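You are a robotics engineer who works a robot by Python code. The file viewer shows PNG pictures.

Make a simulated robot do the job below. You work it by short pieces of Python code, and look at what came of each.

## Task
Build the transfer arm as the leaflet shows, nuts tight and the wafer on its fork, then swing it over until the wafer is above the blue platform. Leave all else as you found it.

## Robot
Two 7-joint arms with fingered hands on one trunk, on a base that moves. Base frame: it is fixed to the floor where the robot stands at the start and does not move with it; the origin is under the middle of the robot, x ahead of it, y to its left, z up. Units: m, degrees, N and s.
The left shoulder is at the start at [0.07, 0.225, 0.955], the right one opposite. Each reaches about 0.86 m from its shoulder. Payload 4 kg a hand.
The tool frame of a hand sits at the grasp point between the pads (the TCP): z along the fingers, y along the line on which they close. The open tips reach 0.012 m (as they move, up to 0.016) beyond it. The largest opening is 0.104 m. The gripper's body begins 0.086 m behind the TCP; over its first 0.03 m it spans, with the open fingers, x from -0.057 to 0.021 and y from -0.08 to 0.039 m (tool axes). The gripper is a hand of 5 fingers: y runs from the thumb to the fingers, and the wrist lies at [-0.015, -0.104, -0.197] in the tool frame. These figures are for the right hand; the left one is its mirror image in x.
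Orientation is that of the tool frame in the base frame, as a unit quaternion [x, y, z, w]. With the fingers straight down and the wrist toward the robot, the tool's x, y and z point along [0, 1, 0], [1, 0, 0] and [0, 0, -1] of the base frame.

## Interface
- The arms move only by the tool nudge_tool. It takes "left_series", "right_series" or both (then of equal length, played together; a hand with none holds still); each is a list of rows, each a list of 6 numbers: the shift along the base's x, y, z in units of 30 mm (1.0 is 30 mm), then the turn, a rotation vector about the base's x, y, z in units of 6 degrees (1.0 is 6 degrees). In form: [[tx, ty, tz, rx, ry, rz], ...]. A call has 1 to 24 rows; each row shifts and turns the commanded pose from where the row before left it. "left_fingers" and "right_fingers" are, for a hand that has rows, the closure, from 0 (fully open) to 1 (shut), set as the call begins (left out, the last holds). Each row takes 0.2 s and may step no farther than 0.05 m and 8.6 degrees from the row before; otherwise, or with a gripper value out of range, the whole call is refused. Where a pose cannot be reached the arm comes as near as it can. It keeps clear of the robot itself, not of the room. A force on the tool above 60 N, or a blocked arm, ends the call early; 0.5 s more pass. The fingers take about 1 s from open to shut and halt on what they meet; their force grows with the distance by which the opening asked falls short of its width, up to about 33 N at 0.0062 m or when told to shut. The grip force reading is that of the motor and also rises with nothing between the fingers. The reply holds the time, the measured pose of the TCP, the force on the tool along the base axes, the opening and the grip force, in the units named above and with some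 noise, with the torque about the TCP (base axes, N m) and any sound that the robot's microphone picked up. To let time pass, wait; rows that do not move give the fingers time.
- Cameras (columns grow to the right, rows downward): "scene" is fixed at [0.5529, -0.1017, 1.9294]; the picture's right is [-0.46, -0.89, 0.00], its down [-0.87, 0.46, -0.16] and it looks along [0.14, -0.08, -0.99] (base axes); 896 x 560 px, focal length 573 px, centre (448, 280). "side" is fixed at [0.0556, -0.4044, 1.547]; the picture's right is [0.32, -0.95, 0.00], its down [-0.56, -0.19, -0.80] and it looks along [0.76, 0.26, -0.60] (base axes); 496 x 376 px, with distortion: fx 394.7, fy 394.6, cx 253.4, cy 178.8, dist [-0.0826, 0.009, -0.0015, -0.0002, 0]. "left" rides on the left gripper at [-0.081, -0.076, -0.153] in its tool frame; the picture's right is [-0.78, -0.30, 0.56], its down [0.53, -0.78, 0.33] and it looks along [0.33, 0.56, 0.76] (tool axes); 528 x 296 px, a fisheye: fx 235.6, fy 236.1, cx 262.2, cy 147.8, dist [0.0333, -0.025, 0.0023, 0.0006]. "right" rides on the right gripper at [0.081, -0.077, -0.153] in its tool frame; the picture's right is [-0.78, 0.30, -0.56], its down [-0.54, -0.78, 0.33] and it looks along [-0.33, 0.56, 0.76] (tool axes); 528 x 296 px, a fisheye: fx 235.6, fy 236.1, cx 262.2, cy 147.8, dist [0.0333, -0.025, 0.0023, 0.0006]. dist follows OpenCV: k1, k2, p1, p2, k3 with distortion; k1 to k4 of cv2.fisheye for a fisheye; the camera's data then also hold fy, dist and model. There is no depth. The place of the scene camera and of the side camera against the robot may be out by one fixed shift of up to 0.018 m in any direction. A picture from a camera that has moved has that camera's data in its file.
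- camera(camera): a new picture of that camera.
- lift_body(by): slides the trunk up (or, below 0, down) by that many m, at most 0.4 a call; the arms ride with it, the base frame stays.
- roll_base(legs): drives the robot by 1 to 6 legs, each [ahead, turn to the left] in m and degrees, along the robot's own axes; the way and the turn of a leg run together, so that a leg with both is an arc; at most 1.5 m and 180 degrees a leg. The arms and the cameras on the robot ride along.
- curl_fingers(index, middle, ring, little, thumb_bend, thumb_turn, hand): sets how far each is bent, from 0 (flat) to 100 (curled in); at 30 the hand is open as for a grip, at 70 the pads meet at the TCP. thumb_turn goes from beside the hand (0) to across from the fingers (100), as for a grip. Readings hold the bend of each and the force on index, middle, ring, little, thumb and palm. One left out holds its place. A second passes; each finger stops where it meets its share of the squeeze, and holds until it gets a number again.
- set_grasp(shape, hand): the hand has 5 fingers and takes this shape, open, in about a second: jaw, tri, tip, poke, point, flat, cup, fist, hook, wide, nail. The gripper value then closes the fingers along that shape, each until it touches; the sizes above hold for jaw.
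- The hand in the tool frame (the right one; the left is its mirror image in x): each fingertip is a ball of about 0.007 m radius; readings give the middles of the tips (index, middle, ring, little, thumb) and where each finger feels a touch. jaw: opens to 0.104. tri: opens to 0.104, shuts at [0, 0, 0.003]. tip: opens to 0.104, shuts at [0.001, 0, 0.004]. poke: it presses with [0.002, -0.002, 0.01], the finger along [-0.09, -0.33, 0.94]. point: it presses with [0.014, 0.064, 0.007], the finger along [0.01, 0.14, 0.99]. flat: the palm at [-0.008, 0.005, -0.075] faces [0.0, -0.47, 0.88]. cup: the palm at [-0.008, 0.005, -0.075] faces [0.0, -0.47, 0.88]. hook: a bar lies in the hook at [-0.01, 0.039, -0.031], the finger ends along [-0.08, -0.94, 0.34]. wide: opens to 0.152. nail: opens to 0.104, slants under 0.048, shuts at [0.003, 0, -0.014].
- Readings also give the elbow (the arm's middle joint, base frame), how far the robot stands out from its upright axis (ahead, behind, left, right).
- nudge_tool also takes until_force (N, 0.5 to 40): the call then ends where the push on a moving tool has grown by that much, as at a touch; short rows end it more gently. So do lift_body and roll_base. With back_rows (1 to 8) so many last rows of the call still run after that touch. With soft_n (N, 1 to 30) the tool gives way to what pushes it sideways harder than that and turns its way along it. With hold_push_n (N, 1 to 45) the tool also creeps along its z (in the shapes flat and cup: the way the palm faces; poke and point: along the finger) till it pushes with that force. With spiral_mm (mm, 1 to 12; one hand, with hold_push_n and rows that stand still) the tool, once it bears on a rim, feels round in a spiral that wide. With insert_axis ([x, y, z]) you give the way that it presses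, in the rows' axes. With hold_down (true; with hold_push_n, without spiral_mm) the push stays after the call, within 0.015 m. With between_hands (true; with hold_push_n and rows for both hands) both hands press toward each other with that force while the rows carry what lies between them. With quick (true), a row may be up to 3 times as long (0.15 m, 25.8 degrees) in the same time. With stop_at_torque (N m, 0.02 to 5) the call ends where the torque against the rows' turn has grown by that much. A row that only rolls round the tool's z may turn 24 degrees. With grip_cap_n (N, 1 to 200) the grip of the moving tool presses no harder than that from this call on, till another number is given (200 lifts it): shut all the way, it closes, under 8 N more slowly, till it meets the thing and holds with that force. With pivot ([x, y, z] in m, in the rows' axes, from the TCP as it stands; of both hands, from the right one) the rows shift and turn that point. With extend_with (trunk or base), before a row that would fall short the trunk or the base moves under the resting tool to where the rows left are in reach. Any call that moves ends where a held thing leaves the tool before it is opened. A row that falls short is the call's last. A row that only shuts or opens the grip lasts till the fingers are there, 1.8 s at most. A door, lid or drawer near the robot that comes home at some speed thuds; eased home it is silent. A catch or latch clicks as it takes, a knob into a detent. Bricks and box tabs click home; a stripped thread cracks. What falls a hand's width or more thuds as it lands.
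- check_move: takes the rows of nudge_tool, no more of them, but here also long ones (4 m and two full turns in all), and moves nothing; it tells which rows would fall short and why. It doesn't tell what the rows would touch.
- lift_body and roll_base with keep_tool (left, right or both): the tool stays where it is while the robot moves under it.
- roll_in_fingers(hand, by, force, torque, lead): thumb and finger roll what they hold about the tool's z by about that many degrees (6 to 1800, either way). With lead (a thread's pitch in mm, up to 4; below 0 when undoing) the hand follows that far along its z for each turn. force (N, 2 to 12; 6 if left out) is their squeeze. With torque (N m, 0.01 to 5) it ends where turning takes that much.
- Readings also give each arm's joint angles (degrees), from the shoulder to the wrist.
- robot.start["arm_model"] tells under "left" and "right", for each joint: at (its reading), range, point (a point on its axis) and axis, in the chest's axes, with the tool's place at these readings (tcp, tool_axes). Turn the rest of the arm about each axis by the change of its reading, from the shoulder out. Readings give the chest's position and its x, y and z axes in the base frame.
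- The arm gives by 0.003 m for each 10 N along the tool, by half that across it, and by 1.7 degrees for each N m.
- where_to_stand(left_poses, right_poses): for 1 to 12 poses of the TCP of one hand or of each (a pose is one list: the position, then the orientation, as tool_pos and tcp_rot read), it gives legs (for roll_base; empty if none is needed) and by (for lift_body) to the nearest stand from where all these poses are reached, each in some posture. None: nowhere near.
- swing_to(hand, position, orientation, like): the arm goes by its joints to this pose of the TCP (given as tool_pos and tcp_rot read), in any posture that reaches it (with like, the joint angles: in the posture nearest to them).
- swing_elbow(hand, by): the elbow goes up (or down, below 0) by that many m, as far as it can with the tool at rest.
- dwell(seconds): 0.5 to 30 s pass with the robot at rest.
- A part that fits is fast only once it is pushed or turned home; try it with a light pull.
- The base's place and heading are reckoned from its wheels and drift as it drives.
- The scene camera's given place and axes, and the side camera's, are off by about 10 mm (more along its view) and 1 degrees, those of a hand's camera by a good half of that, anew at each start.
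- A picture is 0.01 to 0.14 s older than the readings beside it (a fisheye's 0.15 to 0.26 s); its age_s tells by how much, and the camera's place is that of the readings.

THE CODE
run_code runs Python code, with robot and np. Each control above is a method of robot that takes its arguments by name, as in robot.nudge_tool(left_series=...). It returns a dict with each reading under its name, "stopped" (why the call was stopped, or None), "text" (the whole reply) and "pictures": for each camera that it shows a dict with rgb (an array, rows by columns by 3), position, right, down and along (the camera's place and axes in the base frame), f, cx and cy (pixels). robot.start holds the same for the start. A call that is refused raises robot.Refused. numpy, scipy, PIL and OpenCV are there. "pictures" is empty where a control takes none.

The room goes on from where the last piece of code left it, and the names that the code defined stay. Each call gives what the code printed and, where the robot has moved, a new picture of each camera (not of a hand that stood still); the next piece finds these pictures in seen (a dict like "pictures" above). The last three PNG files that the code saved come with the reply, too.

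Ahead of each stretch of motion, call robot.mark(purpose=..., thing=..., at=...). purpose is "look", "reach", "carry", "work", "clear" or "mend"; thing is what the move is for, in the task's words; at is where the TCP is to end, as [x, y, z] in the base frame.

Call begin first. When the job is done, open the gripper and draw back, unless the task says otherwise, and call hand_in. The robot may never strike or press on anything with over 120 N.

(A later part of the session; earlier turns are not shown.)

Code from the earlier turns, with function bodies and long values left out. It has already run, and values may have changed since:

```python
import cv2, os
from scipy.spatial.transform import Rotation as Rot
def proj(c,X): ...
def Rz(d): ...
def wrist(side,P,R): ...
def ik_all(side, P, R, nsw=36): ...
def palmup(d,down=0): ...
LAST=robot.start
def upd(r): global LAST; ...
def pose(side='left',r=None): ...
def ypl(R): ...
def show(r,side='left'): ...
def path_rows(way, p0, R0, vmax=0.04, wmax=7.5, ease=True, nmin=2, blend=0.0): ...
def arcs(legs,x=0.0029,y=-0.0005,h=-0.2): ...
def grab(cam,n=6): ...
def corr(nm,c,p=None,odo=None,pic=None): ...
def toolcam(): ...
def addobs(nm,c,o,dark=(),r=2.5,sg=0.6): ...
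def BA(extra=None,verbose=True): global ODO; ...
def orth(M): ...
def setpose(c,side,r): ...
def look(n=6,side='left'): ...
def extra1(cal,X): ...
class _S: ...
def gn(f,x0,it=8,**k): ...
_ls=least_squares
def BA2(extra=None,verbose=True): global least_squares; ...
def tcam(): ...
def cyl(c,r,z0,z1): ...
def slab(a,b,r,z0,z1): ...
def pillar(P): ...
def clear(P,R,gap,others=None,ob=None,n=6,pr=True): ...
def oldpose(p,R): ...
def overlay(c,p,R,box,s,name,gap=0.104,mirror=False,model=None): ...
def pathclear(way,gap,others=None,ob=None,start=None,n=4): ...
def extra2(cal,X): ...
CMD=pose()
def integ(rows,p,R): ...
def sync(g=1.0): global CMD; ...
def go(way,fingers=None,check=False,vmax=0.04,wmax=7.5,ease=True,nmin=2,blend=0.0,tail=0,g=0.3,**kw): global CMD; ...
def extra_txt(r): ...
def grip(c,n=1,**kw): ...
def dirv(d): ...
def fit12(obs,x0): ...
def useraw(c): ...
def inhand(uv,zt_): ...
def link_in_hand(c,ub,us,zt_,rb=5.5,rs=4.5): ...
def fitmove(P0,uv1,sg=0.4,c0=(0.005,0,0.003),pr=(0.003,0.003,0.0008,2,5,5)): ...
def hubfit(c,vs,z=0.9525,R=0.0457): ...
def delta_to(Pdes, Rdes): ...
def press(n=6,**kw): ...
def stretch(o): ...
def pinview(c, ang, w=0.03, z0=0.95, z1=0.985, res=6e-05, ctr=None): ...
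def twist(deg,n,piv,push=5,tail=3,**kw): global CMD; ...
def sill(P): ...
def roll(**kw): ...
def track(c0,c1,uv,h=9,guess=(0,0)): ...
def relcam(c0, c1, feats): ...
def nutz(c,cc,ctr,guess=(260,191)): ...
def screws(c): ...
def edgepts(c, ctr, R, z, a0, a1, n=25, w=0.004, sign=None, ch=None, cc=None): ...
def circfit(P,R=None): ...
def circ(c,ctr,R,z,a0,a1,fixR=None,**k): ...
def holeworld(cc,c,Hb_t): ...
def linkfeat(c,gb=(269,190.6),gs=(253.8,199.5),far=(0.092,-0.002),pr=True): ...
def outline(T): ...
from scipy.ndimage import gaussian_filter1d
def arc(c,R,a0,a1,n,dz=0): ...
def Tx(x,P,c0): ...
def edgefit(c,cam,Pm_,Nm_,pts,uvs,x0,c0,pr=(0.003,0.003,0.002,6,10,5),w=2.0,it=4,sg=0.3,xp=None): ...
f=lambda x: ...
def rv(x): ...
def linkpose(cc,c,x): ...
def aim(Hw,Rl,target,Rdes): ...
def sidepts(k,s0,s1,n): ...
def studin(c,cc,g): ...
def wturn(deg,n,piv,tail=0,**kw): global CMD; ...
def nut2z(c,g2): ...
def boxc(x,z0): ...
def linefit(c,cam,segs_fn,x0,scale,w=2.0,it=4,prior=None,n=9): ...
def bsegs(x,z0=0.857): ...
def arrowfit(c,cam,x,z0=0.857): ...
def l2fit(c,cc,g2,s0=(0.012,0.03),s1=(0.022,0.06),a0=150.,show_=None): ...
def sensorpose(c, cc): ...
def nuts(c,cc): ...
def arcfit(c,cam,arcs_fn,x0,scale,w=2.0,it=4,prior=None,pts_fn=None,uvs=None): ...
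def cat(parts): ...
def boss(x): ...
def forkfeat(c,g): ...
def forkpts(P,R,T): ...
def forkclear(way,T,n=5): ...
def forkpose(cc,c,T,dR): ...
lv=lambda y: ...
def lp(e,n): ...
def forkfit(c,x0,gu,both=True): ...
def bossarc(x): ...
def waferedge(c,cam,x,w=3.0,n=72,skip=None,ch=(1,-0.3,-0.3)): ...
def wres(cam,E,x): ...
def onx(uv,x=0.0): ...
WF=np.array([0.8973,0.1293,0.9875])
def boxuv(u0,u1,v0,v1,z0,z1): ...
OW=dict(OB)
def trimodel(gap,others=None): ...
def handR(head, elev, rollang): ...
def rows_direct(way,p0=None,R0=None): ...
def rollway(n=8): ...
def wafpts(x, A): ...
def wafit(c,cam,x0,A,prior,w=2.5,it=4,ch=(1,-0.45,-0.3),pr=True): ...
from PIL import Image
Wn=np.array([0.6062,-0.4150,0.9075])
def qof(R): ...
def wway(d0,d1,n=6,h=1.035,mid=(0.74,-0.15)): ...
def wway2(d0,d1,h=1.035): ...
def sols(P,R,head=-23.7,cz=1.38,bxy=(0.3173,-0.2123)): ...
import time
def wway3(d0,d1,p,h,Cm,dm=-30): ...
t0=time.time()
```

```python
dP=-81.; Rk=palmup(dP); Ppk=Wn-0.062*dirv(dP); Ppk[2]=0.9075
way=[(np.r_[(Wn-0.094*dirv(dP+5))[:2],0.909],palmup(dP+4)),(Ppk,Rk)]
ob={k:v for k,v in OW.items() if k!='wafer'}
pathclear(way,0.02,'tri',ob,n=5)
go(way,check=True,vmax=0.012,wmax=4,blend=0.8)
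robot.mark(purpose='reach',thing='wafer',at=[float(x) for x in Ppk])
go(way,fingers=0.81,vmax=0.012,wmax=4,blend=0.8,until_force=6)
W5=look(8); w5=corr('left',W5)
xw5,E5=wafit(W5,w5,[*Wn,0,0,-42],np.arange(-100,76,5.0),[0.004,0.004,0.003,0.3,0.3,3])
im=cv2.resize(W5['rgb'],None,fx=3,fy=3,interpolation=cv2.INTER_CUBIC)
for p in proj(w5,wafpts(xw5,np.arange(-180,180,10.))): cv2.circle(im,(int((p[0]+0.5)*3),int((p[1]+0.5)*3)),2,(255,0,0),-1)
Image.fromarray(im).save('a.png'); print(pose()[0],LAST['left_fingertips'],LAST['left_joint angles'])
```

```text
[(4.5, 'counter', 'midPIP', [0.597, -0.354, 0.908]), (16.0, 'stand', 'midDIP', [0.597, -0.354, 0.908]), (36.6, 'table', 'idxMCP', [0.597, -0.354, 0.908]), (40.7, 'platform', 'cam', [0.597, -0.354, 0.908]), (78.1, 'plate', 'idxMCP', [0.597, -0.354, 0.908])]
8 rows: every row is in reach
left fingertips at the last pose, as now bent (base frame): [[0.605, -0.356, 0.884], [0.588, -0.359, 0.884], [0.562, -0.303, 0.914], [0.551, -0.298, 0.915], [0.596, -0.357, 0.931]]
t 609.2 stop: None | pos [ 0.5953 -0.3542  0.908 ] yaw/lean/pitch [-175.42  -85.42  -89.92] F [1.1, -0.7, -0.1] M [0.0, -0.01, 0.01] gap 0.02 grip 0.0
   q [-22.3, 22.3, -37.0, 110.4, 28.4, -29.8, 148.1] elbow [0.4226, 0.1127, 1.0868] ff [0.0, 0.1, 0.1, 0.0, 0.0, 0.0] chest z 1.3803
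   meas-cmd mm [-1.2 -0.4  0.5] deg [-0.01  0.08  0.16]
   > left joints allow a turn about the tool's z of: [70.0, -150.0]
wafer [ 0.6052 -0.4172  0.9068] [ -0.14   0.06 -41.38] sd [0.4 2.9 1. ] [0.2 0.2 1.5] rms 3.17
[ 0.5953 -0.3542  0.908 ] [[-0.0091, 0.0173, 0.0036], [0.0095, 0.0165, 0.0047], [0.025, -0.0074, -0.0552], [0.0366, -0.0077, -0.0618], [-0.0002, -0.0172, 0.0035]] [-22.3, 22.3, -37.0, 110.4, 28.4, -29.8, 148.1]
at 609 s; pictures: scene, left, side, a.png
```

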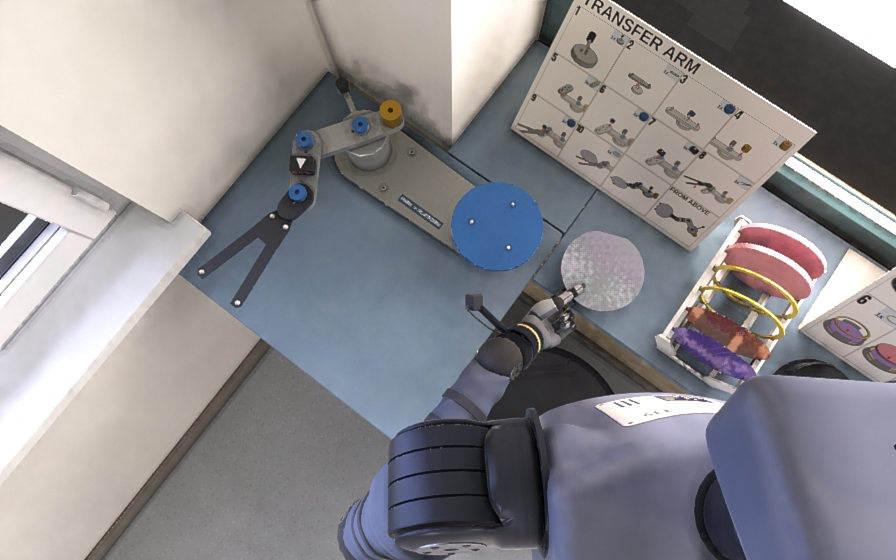

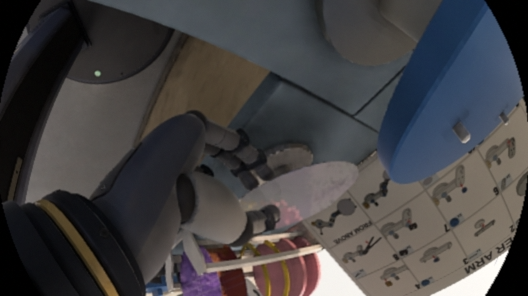

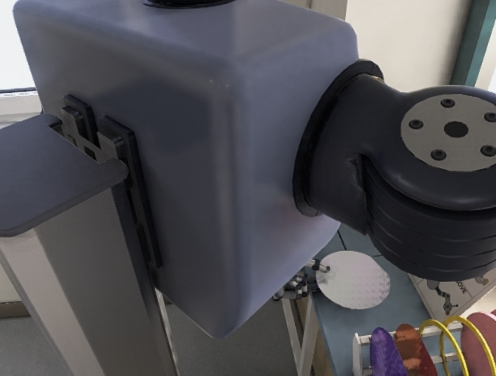

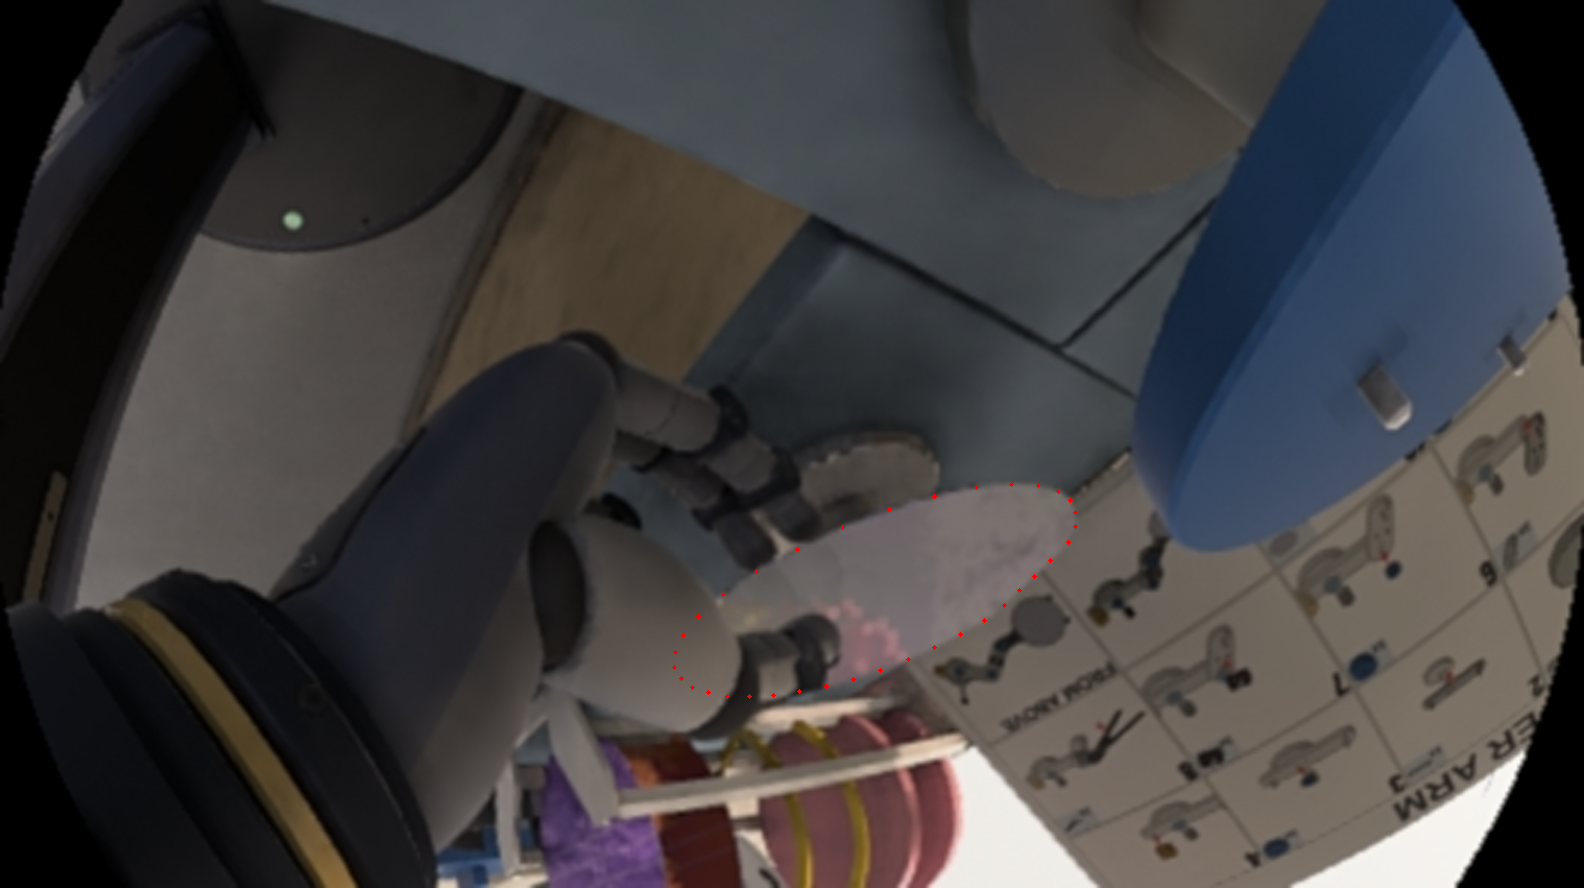

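```python
rows=[[0,0,-0.0009/0.03,0,0,0]]+[[0.]*6]*5
r=upd(robot.nudge_tool(left_series=rows,left_fingers=1.0,grip_cap_n=7.5)); sync(1.0); show(r); extra_txt(r); print(r['left_fingertips'], r['left_mean force'])
W6=look(8); w6=corr('left',W6)
xw6,E6=wafit(W6,w6,[*Wn,0,0,-42],np.r_[np.arange(-95,61,5.0),np.arange(105,126,5.)],[0.003,0.003,0.003,3,3,3])
im=cv2.resize(W6['rgb'],None,fx=3,fy=3,interpolation=cv2.INTER_CUBIC)
for p in proj(w6,wafpts(xw6,np.arange(-180,180,10.))): cv2.circle(im,(int((p[0]+0.5)*3),int((p[1]+0.5)*3)),2,(255,0,0),-1)
Image.fromarray(im).save('a.png')
```

```text
t 611.4 stop: None | pos [ 0.5962 -0.3535  0.9076] yaw/lean/pitch [  4.5   94.5  -89.76] F [-0.3, -0.5, 0.5] M [0.01, 0.0, 0.0] gap 0.0 grip 7.3
   q [-22.2, 22.2, -37.0, 110.2, 28.4, -29.6, 148.0] elbow [0.4226, 0.1127, 1.0868] ff [3.7, 3.6, 0.0, 0.0, 7.0, 0.0] chest z 1.3803
   > left_mean force: [-0.19, 0.08, -0.08]
   > left_touch: [[-0.0091, -0.0005, 0.0042], [0.0093, -0.0007, 0.0033], -, -, [-0.0002, -0.0024, 0.0025]]
   > left joints allow a turn about the tool's z of: [70.0, -150.0]
[[-0.0082, 0.0039, 0.0035], [0.0092, 0.004, 0.0031], [0.0243, -0.0068, -0.0624], [0.0359, -0.0083, -0.0679], [0.0007, -0.008, 0.0032]] [-0.19, 0.08, -0.08]
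wafer [ 0.6061 -0.4199  0.9069] [ -0.34  -0.7  -34.79] sd [0.2 2.1 0.9] [0.2 0.2 1.1] rms 2.76
at 611 s; pictures: scene, left, side, a.png
```

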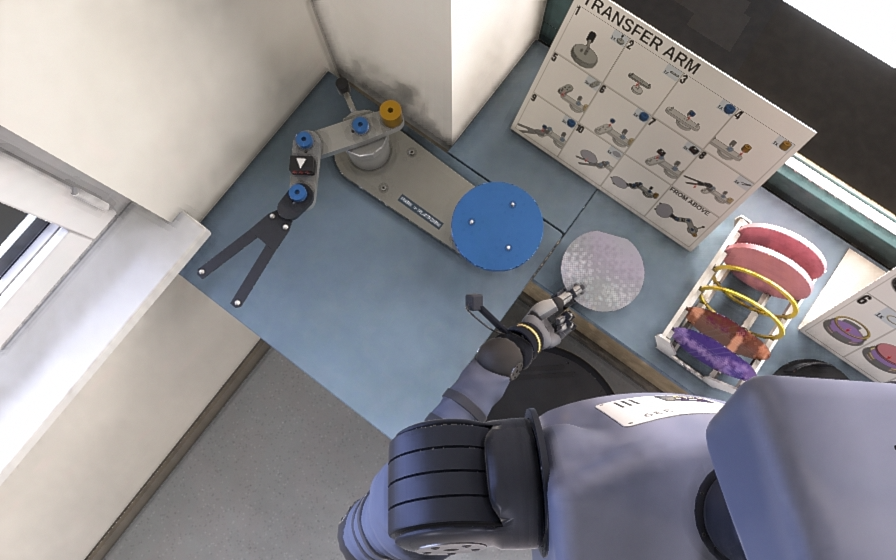

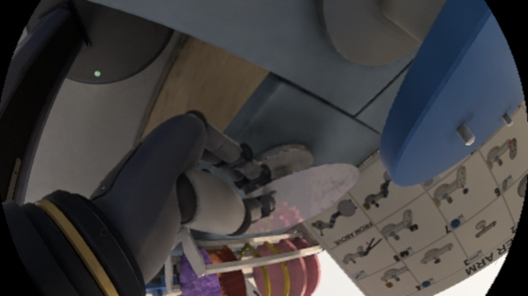

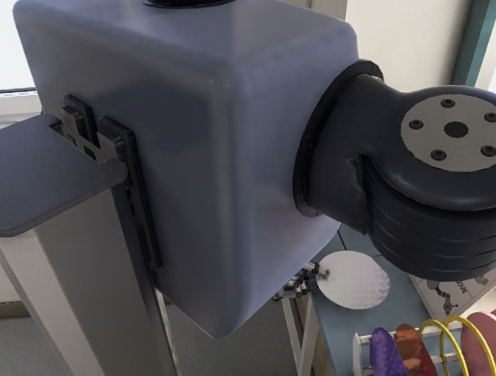

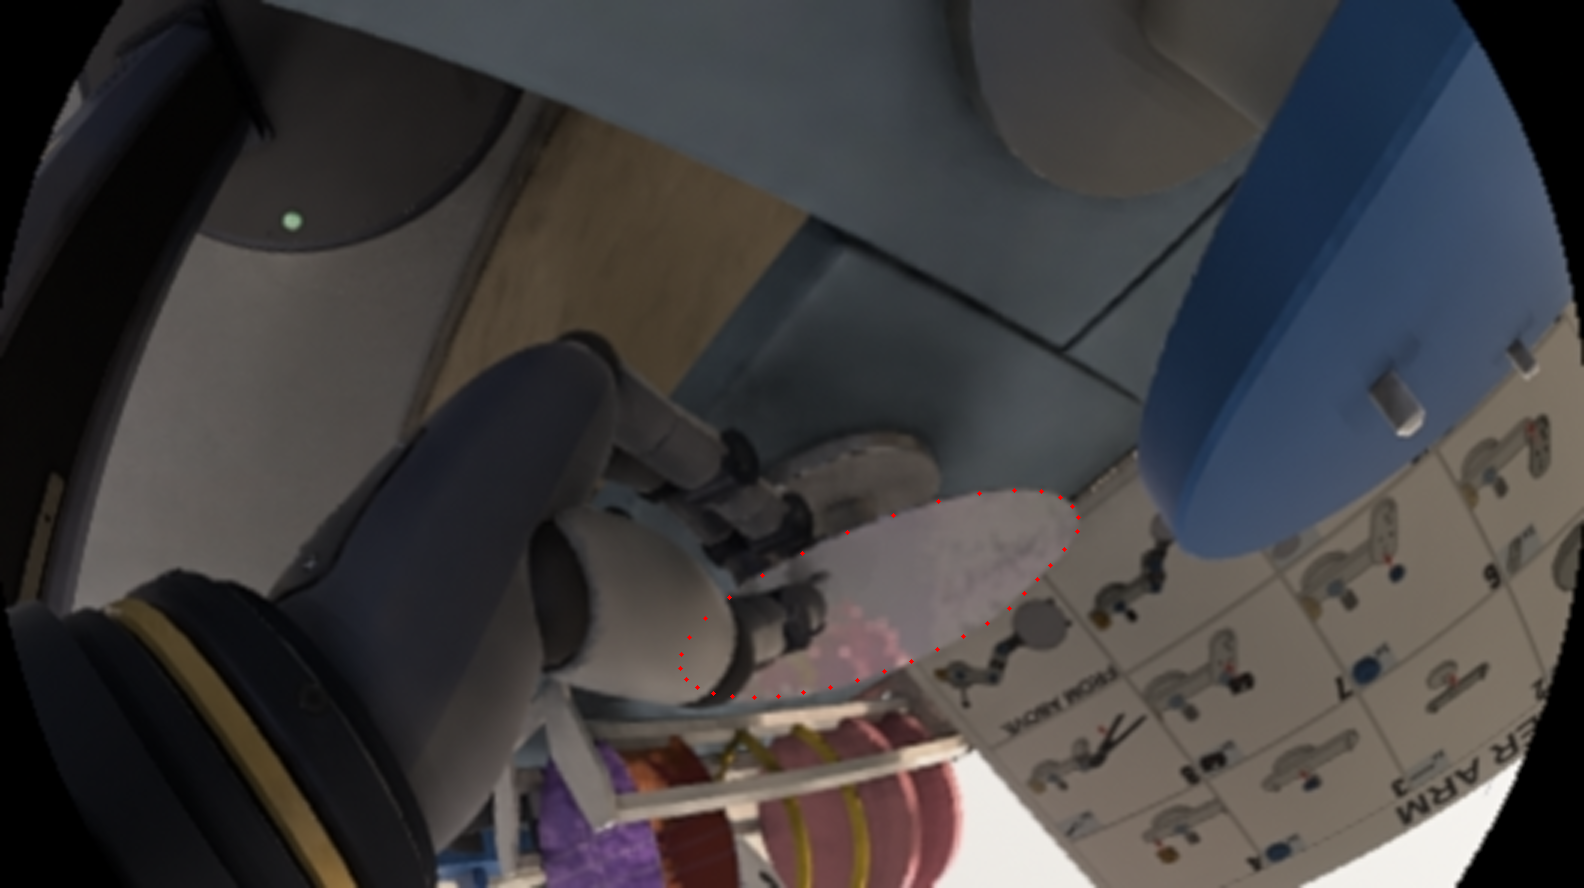

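```python
S6=grab('scene',8); D6=grab('side',8); R6=grab('right',8); pose6=pose()
p,R=CMD
robot.mark(purpose='carry',thing='wafer',at=[float(x) for x in p+[0,0,0.02]])
go([(p+[0,0,0.02],R)],vmax=0.007,tail=2)
print(LAST['left_fingertips'])
W7=look(8); w7=corr('left',W7); S7=grab('scene',8); D7=grab('side',8); R7=grab('right',8); pose7=pose()
im=cv2.resize(W7['rgb'],None,fx=3,fy=3,interpolation=cv2.INTER_CUBIC)
for p in proj(w6,wafpts(xw6,np.arange(-180,180,10.))): cv2.circle(im,(int((p[0]+0.5)*3),int((p[1]+0.5)*3)),2,(255,0,0),-1)
Image.fromarray(im).save('a.png')
```

```text
t 612.8 stop: None | pos [ 0.5961 -0.3548  0.9265] yaw/lean/pitch [  4.58  94.58 -89.76] F [0.7, 0.0, -1.1] M [0.01, -0.01, 0.04] gap 0.0 grip 7.5
   q [-23.5, 21.9, -35.6, 114.3, 27.0, -33.2, 148.9] elbow [0.4173, 0.1116, 1.0894] ff [3.6, 3.7, 0.0, 0.1, 7.1, 0.0] chest z 1.3803
   meas-cmd mm [-0.1 -1.3 -1.1] deg [-0.    0.    0.16]
   > left_mean force: [-0.3, 0.38, -0.42]
   > left_touch: [[-0.0082, -0.0013, 0.004], [0.0091, -0.0013, 0.004], -, -, [-0.0001, -0.0024, 0.0025]]
   > left joints allow a turn about the tool's z of: [70.0, -150.0]
[[-0.0091, 0.0044, 0.0039], [0.0092, 0.004, 0.0031], [0.0242, -0.0039, -0.066], [0.0372, -0.005, -0.0693], [0.0007, -0.008, 0.0032]]
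at 613 s; pictures: scene, left, side, a.png
```

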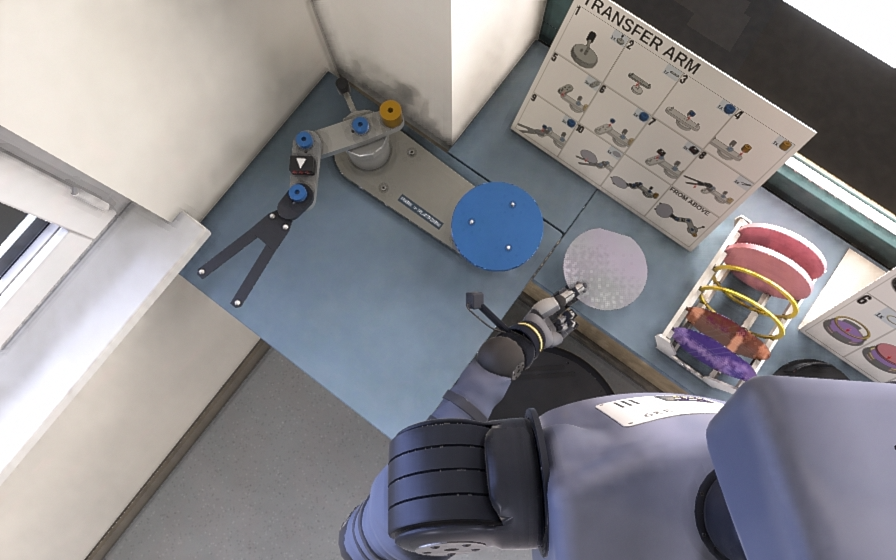

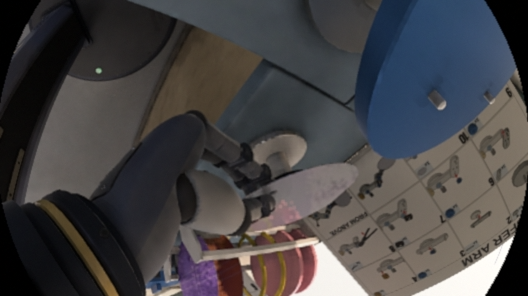

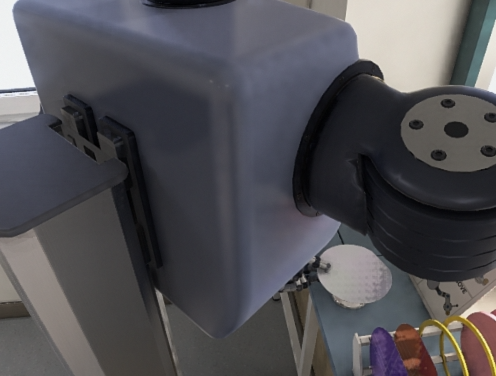

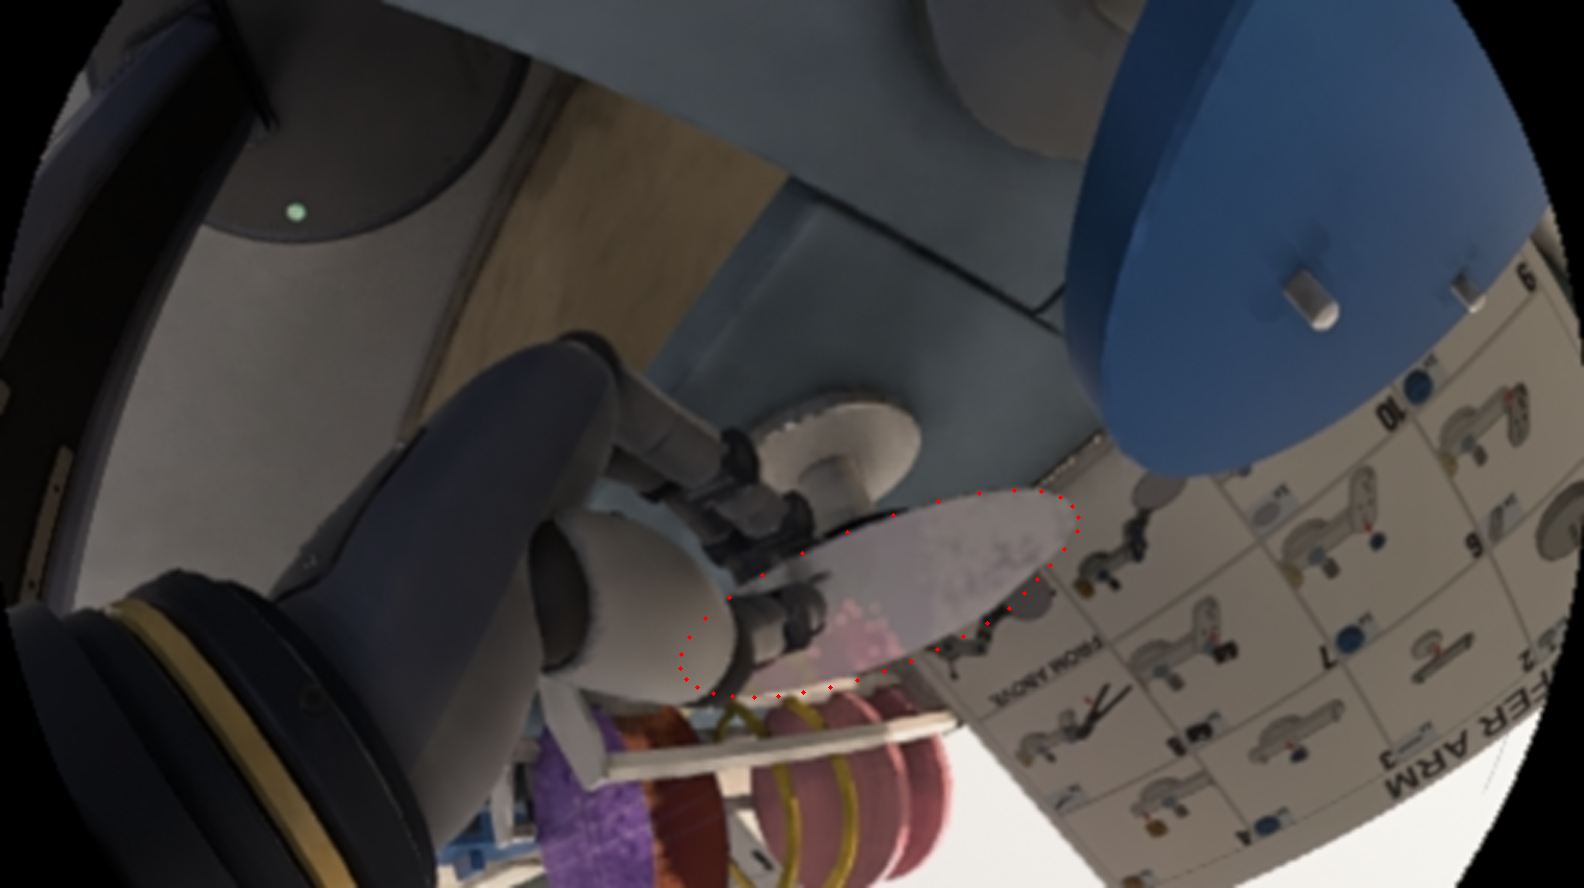

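```python
def wtool(x,A):
    # wafer rim in the tool frame: x=[cx,cz,sag,roll,flat(deg from tool z, ccw seen from above),ycontact]
    A=np.array(A,float)
    rr=np.array([min(0.075,0.0693/max(np.cos(np.radians(a-x[4])),1e-3)) for a in A])
    L=np.c_[x[0]-rr*np.sin(np.radians(A)),np.zeros(len(A)),x[1]-0.003+rr*np.cos(np.radians(A))]
    return L@(Rot.from_rotvec(np.radians([-x[2],0,x[3]])).as_matrix()).T+[0,x[5],0.003]
def wcen(x): return Rot.from_rotvec(np.radians([-x[2],0,x[3]])).as_matrix()@np.array([x[0],0,x[1]-0.003])+[0,x[5],0.003]
def wfit2(views,ps,x0,prior,w=2.5,it=4,pr=True):
    x=np.array(x0,float); p,R=ps
    for k in range(it):
        obs=[]
        for c,cam,A,sd in views:
            A=np.array(A,float); Wd=lambda x,A:wtool(x,A)@R.T+p
            u=proj(cam,Wd(x,A)); t=proj(cam,Wd(x,A+0.3))-u; t/=np.linalg.norm(t,axis=1)[:,None]; nn=np.c_[t[:,1],-t[:,0]]
            ww=w if k<2 else 1.5
            ss=np.arange(-ww-2,ww+2.01,0.1); Q=(u[:,None,:]+ss[None,:,None]*nn[:,None,:]).astype(np.float32)
            v=cv2.remap(c['f32'],Q[...,0],Q[...,1],cv2.INTER_CUBIC); v=(v.clip(0,255)/255)**2.2*255*2; d=np.linalg.norm(gaussian_filter1d(v,5,axis=1,order=1),axis=2); d[:,np.abs(ss)>ww]=0
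            obs.append((cam,A,u+ss[d.argmax(1)][:,None]*nn,nn,np.clip(d.max(1)/0.6,0.1,1)/sd))
        f=lambda x: np.r_[np.concatenate([((proj(cam,wtool(x,A)@R.T+p)-E)*nn).sum(1)*wt for cam,A,E,nn,wt in obs]),(x-np.array(x0))/np.array(prior)]
        s=_ls(f,x,x_scale=[1e-3,1e-3,1,1,1,1e-3],loss='cauchy'); x=s.x
    sd=np.sqrt(np.diag(np.linalg.inv(s.jac.T@s.jac)))
    if pr: print('in hand',np.round(x*[1000,1000,1,1,1,1000],2),'sd',np.round(sd*[1000,1000,1,1,1,1000],2),'med res',round(float(np.median(np.abs(f(x)))),2),'centre',np.round(R@wcen(x)+p,4))
    return x
AL=np.r_[np.arange(-45,141,4.0)]; AS=np.arange(-150,151,5.0); pri=[0.004,0.004,3,2,4,0.0005]
x0=[0,0.063,1,0,38,-0.002]
for nm,(Wc,wc,S,D,Rr,ps) in dict(a=(W6,w6,S6,D6,R6,pose6),b=(W7,w7,S7,D7,R7,pose7)).items():
    print(nm)
    xh=wfit2([(Wc,wc,AL,0.25)],ps,x0,pri)
    wfit2([(S,corr('scene',S),AS,0.25)],ps,x0,pri)
    wfit2([(D,corr('side',D),AS,0.25)],ps,x0,pri)
    wfit2([(Rr,corr('right',Rr),AS,0.25)],ps,x0,pri)
im=cv2.resize(W7['rgb'],None,fx=5,fy=5,interpolation=cv2.INTER_CUBIC)
for q in proj(w7,wtool(xh,np.arange(-180,180,6.))@pose7[1].T+pose7[0]): cv2.circle(im,(int((q[0]+0.5)*5),int((q[1]+0.5)*5)),2,(255,0,0),-1)
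Image.fromarray(im[650:1300,1000:1950]).save('a.png')
```

```text
a
in hand [ 0.51 60.96  0.31 -0.08 37.2  -2.02] sd [0.12 1.47 0.11 0.19 0.99 0.47] med res 0.42 centre [ 0.6052 -0.4138  0.9093]
in hand [ 1.93 60.4   0.3  -0.25 36.77 -2.  ] sd [0.12 0.28 0.35 0.52 0.67 0.49] med res 0.4 centre [ 0.6037 -0.4135  0.9093]
in hand [ 0.72 60.23 -0.   -0.19 36.9   1.18] sd [1.31 0.36 0.22 0.27 0.99 1.61] med res 0.37 centre [ 0.6049 -0.4131  0.9064]
in hand [ 5.130e+00  6.265e+01  5.970e+00 -4.000e-02  3.677e+01 -1.960e+00] sd [0.39 0.33 1.46 1.98 1.06 0.5 ] med res 0.39 centre [ 0.6009 -0.4159  0.9034]
b
in hand [ 0.81 60.83  1.97  0.41 36.93 -1.89] sd [0.14 1.7  0.11 0.19 0.97 0.51] med res 0.39 centre [ 0.605  -0.415   0.9264]
in hand [ 1.89 59.41  1.81 -0.1  36.26 -1.79] sd [0.11 0.25 0.29 0.41 0.61 0.62] med res 0.4 centre [ 0.6037 -0.4137  0.9265]
in hand [ 2.33 58.65  1.58 -0.25 35.7  -1.99] sd [0.45 0.19 0.2  0.17 0.95 0.48] med res 0.36 centre [ 0.6031 -0.4131  0.927 ]
in hand [ 5.06 61.21  6.1  -0.1  36.43 -1.96] sd [0.38 0.29 1.29 1.97 0.94 0.51] med res 0.37 centre [ 0.6008 -0.4157  0.9223]
at 613 s; pictures: a.png
```

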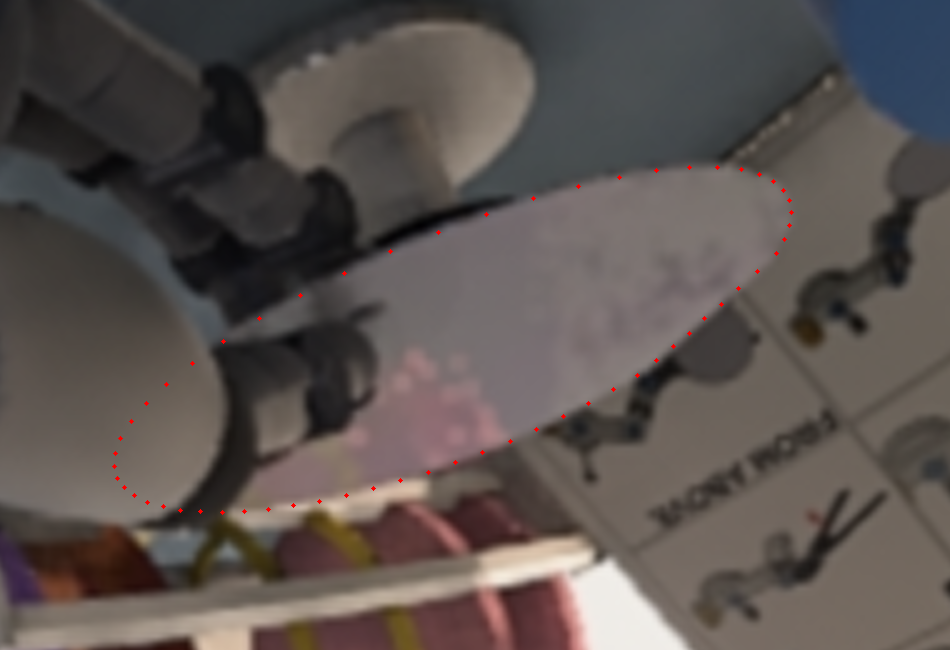

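```python
XH=np.array([0.0012,0.060,1.9,0.1,36.7,-0.0019])
dq=68.; Rq=palmup(dq,-1.9); Pq=WF-Rq@wcen(XH); print(Pq)
def carry(p):
    return [(np.array([0.603,-0.335,1.0]),palmup(-79,-4)),(np.array([0.68,-0.22,1.035]),palmup(-62,p*0.6)),(np.array([0.76,-0.09,1.04]),palmup(-30,p)),
         (np.array([0.79,-0.04,1.04]),palmup(0,p)),(np.array([0.84,0.035,1.03]),palmup(38,p*0.45)),(Pq+[0,0,0.028],Rq)]
def wclear(way,ob,**k):
    p,R=CMD; rows=path_rows(way,p,R,0.01,3,False,2,k.get('blend',0)); worst={}
    for r in rows:
        p=p+np.array(r[:3])*0.03; R=Rot.from_rotvec(np.radians(np.array(r[3:])*6)).as_matrix()@R
        pts=wtool(XH,np.arange(0,360,20.))@R.T+p
        for kk,f in ob.items():
            d=min(f(q) for q in pts)
            if kk not in worst or d<worst[kk][0]: worst[kk]=(round(float(d),4),kk,np.round(p,3).tolist())
    print(sorted(worst.values())[:8])
ob={k:v for k,v in OW.items() if k!='wafer'}
for p in [-26,-30,-34]:
    way=carry(p); rows=path_rows(way,*CMD,0.04,8.2,True,2,0.8); print(p,len(rows))
    go(way,check=True,vmax=0.04,wmax=8.2,blend=0.8)
way=carry(-30); pathclear(way,0.0,'tri',ob,n=8); wclear(way,ob)
print(clear(Pq,Rq,0.0,'tri',ob)[:0]); print(clear(Pq,Rq,0.015,'tri',ob)[:0])
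```

```text
[0.87373672 0.07417778 0.98550367]
-26 24
24 rows: every row is in reach
left fingertips at the last pose, as now bent (base frame): [[0.867, 0.081, 1.008], [0.883, 0.075, 1.008], [0.872, 0.003, 1.014], [0.881, -0.005, 1.015], [0.874, 0.077, 1.02]]
-30 24
24 rows: every row is in reach
left fingertips at the last pose, as now bent (base frame): [[0.867, 0.082, 1.008], [0.883, 0.075, 1.008], [0.872, 0.004, 1.014], [0.882, -0.004, 1.015], [0.875, 0.077, 1.02]]
-34 24
24 rows: every row is in reach
left fingertips at the last pose, as now bent (base frame): [[0.867, 0.082, 1.009], [0.883, 0.075, 1.009], [0.872, 0.004, 1.014], [0.881, -0.005, 1.015], [0.874, 0.077, 1.021]]
[(16.3, 'fork', 'litPIP', [0.874, 0.074, 1.014]), (18.2, 'tine1', 'midtip', [0.874, 0.074, 1.014]), (23.9, 'platform', 'idxPIP', [0.658, -0.252, 1.025]), (26.1, 'counter', 'midPIP', [0.597, -0.352, 0.936]), (28.9, 'L2', 'litPIP', [0.874, 0.074, 1.014]), (34.2, 'nut3', 'litPIP', [0.874, 0.074, 1.014]), (37.3, 'stand', 'midDIP', [0.597, -0.352, 0.936]), (38.6, 'tine-1', 'midtip', [0.874, 0.074, 1.014])]
[(0.0207, 'pin1', [0.874, 0.074, 1.014]), (0.0218, 'pin-1', [0.874, 0.074, 1.014]), (0.0224, 'fork', [0.874, 0.074, 1.014]), (0.0282, 'nut3', [0.849, 0.045, 1.026]), (0.0286, 'tine-1', [0.874, 0.074, 1.014]), (0.0286, 'tine1', [0.874, 0.074, 1.014]), (0.0383, 'platform', [0.601, -0.341, 0.975]), (0.0385, 'L2stud', [0.849, 0.045, 1.026])]
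[(9.2, 'tine1', 'midtip'), (17.6, 'fork', 'litPIP'), (24.2, 'L2', 'litPIP'), (34.3, 'tine-1', 'midtip'), (37.7, 'nut3', 'litPIP'), (43.8, 'L2stud', 'litPIP')]
[]
[(12.0, 'tine1', 'midtip'), (17.6, 'fork', 'litPIP'), (24.2, 'L2', 'litPIP'), (35.3, 'tine-1', 'midtip'), (37.7, 'nut3', 'litPIP'), (43.8, 'L2stud', 'litPIP')]
[]
at 613 s; pictures: scene, side
```

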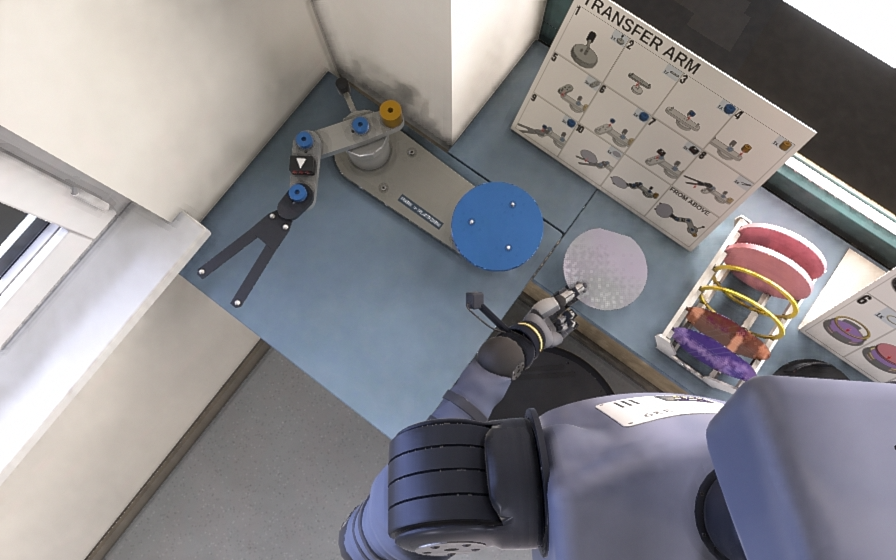

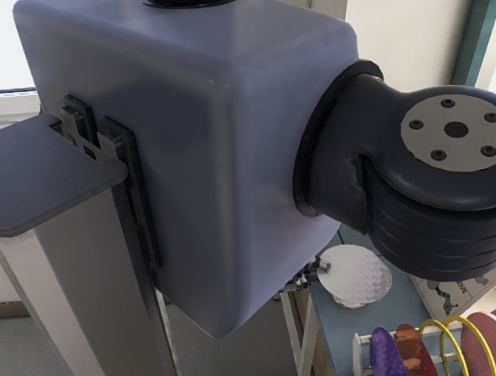

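```python
p=-29
way=[(np.array([0.602,-0.335,1.005]),palmup(-79,-4)),(np.array([0.67,-0.21,1.05]),palmup(-62,p*0.6)),(np.array([0.76,-0.09,1.055]),palmup(-30,p)),
         (np.array([0.785,-0.045,1.055]),palmup(0,p)),(np.array([0.81,0.0,1.05]),palmup(28,p*0.6))]
pathclear(way,0.0,'tri',ob,n=4); wclear(way,ob)
r=go(way,check=True,vmax=0.035,wmax=6.5,blend=0.8)
if 'every row' in r['text']:
    robot.mark(purpose='carry',thing='wafer',at=[float(x) for x in Pq])
    go(way,fingers=1.0,vmax=0.035,wmax=6.5,blend=0.8,grip_cap_n=10)
    W8=look(6); w8=corr('left',W8); S8=grab('scene',6); pose8=pose()
    xh=wfit2([(W8,w8,AL,0.25)],pose8,XH,pri)
    go([(Pq+[0,0,0.03],Rq)],check=True)
```

```text
[(26.0, 'counter', 'midPIP', [0.597, -0.352, 0.936]), (37.2, 'stand', 'midDIP', [0.597, -0.352, 0.936]), (37.5, 'platform', 'idxPIP', [0.641, -0.263, 1.031]), (54.8, 'table', 'idxMCP', [0.597, -0.352, 0.936])]
[(0.0395, 'platform', [0.6, -0.342, 0.975]), (0.0712, 'nut3', [0.81, 0.0, 1.05]), (0.0714, 'stand', [0.597, -0.352, 0.937]), (0.0734, 'rack', [0.597, -0.352, 0.937]), (0.0785, 'counter', [0.597, -0.352, 0.937]), (0.0795, 'L2stud', [0.81, 0.0, 1.05]), (0.083, 'table', [0.597, -0.352, 0.937]), (0.0839, 'fork', [0.81, 0.0, 1.05])]
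23 rows: every row is in reach
left fingertips at the last pose, as now bent (base frame): [[0.81, 0.01, 1.046], [0.818, -0.006, 1.046], [0.765, -0.052, 1.033], [0.767, -0.065, 1.033], [0.81, 0.0, 1.057]]
t 618.4 stop: None | pos [ 0.81   -0.0026  1.0475] yaw/lean/pitch [ 27.75 179.95 -72.52] F [1.2, -0.8, -0.6] M [-0.03, 0.01, -0.01] gap 0.0 grip 10.0
   q [-26.6, 12.7, -11.4, 123.1, 118.4, 70.9, 77.9] elbow [0.384, 0.0785, 1.0842] ff [4.7, 5.4, 0.0, 0.0, 9.9, 0.1] chest z 1.3818
   meas-cmd mm [ 0.  -2.6 -2.5] deg [ 0.05 -0.07 -0.3 ]
   > left_touch: [[-0.0084, -0.0013, 0.0036], [0.0079, -0.0015, 0.0039], -, -, [-0.0009, -0.0022, 0.0026]]
   > left joints allow a turn about the tool's z of: [300.0, -60.0]
in hand [-1.07 57.12  0.7   0.65 36.33 -1.94] sd [0.17 1.79 0.14 0.23 1.07 0.49] med res 0.42 centre [0.8574 0.0235 1.0659]
8 rows: every row is in reach
left fingertips at the last pose, as now bent (base frame): [[0.865, 0.082, 1.011], [0.882, 0.076, 1.011], [0.872, 0.004, 1.017], [0.881, -0.004, 1.018], [0.873, 0.078, 1.022]]
at 618 s; pictures: scene, left, side
```

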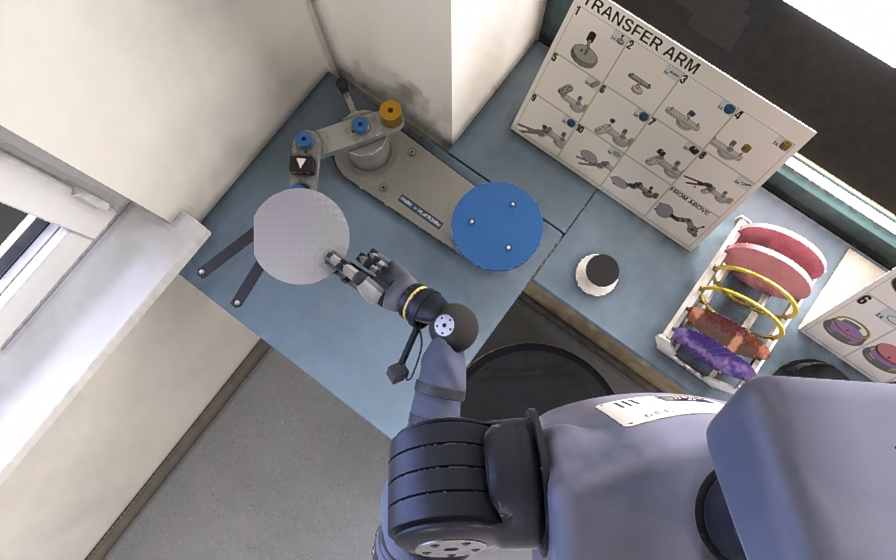

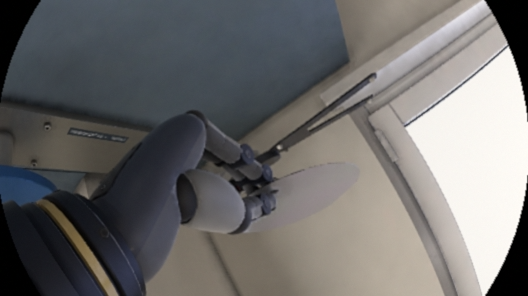

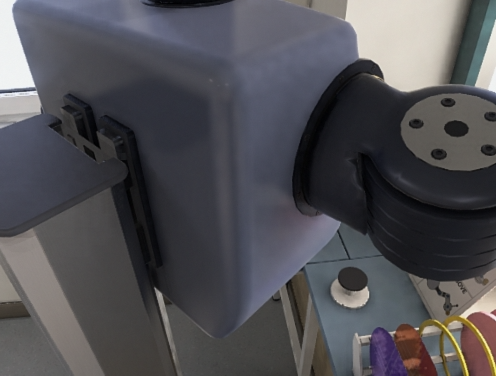

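```python
xs=wfit2([(S8,corr('scene',S8),AS,0.25)],pose8,xh,pri)
XH=np.array([-0.0008,0.0595,0.8,0.5,36.3,-0.0019])
dq=68.; Rq=palmup(dq,-0.8); Pq=WF-Rq@wcen(XH); print(Pq)
way=[(np.array([0.85,0.045,1.035]),palmup(52,-7)),(Pq+[0,0,0.025],Rq)]
pathclear(way,0.0,'tri',ob,n=4); wclear(way,ob)
go(way,vmax=0.025,wmax=6,blend=0.8,tail=1)
W9=look(8); w9=corr('left',W9); S9=grab('scene',12); pose9=pose()
xh=wfit2([(W9,w9,AL,0.25)],pose9,XH,pri); xs=wfit2([(S9,corr('scene',S9),AS,0.25)],pose9,XH,pri)
PINS=np.array([(0.9087,0.2084,0.99),(0.8328,0.1762,0.99),(0.9424,0.0637,0.99),(0.9140,0.0511,0.99)])
im=cv2.resize(W9['rgb'],None,fx=5,fy=5,interpolation=cv2.INTER_CUBIC)
for q in proj(w9,PINS): cv2.circle(im,(int((q[0]+0.5)*5),int((q[1]+0.5)*5)),2,(255,0,0),-1)
Image.fromarray(im[500:1400,900:2100]).save('a.png')
im=cv2.resize(S9['rgb'][160:330,170:340],None,fx=6,fy=6,interpolation=cv2.INTER_CUBIC); Image.fromarray(im).save('b.png')
```

```text
in hand [-2.91 60.43  1.98 -1.14 36.31 -1.88] sd [0.2  0.2  0.69 1.55 0.49 0.5 ] med res 0.41 centre [0.8597 0.0268 1.0655]
[0.87576588 0.07385651 0.98555131]
[(14.3, 'fork', 'litPIP', [0.876, 0.074, 1.011]), (15.6, 'tine1', 'midtip', [0.876, 0.074, 1.011]), (26.1, 'L2', 'litPIP', [0.876, 0.074, 1.011]), (32.2, 'nut3', 'litPIP', [0.876, 0.074, 1.011])]
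[(0.0183, 'pin1', [0.876, 0.074, 1.011]), (0.0191, 'pin-1', [0.876, 0.074, 1.011]), (0.0194, 'fork', [0.876, 0.074, 1.011]), (0.0258, 'tine-1', [0.876, 0.074, 1.011]), (0.0261, 'tine1', [0.876, 0.074, 1.011]), (0.0348, 'nut3', [0.858, 0.054, 1.027]), (0.0464, 'L2stud', [0.858, 0.054, 1.027]), (0.0486, 'L2', [0.876, 0.074, 1.011])]
t 620.6 stop: None | pos [0.8747 0.0743 1.0091] yaw/lean/pitch [ 72.78 175.46 -89.27] F [0.4, -0.2, -0.5] M [-0.02, 0.02, 0.0] gap 0.0 grip 9.8
   q [3.8, 8.0, 3.7, 99.6, 133.5, 97.8, 78.5] elbow [0.5306, -0.0063, 1.0541] ff [4.8, 5.4, 0.0, 0.1, 10.0, 0.0] chest z 1.3804
   meas-cmd mm [-1.1  0.4 -1.5] deg [-0.04  0.08  0.24]
   > left_touch: [[-0.0093, -0.0013, 0.0039], [0.0081, -0.0013, 0.0045], -, -, [-0.0016, -0.0015, 0.0031]]
   > left joints allow a turn about the tool's z of: [240.0, -80.0]
in hand [ 2.000e-02  5.943e+01  1.030e+00  5.400e-01  3.572e+01 -1.740e+00] sd [0.19 1.78 0.14 0.26 1.65 0.53] med res 0.48 centre [0.8967 0.1295 1.0106]
in hand [-1.03 60.63  1.29  0.36 36.64 -1.83] sd [0.15 0.25 0.32 0.31 0.57 0.49] med res 0.38 centre [0.8962 0.131  1.0104]
at 621 s; pictures: scene, left, side, a.png, b.png
```

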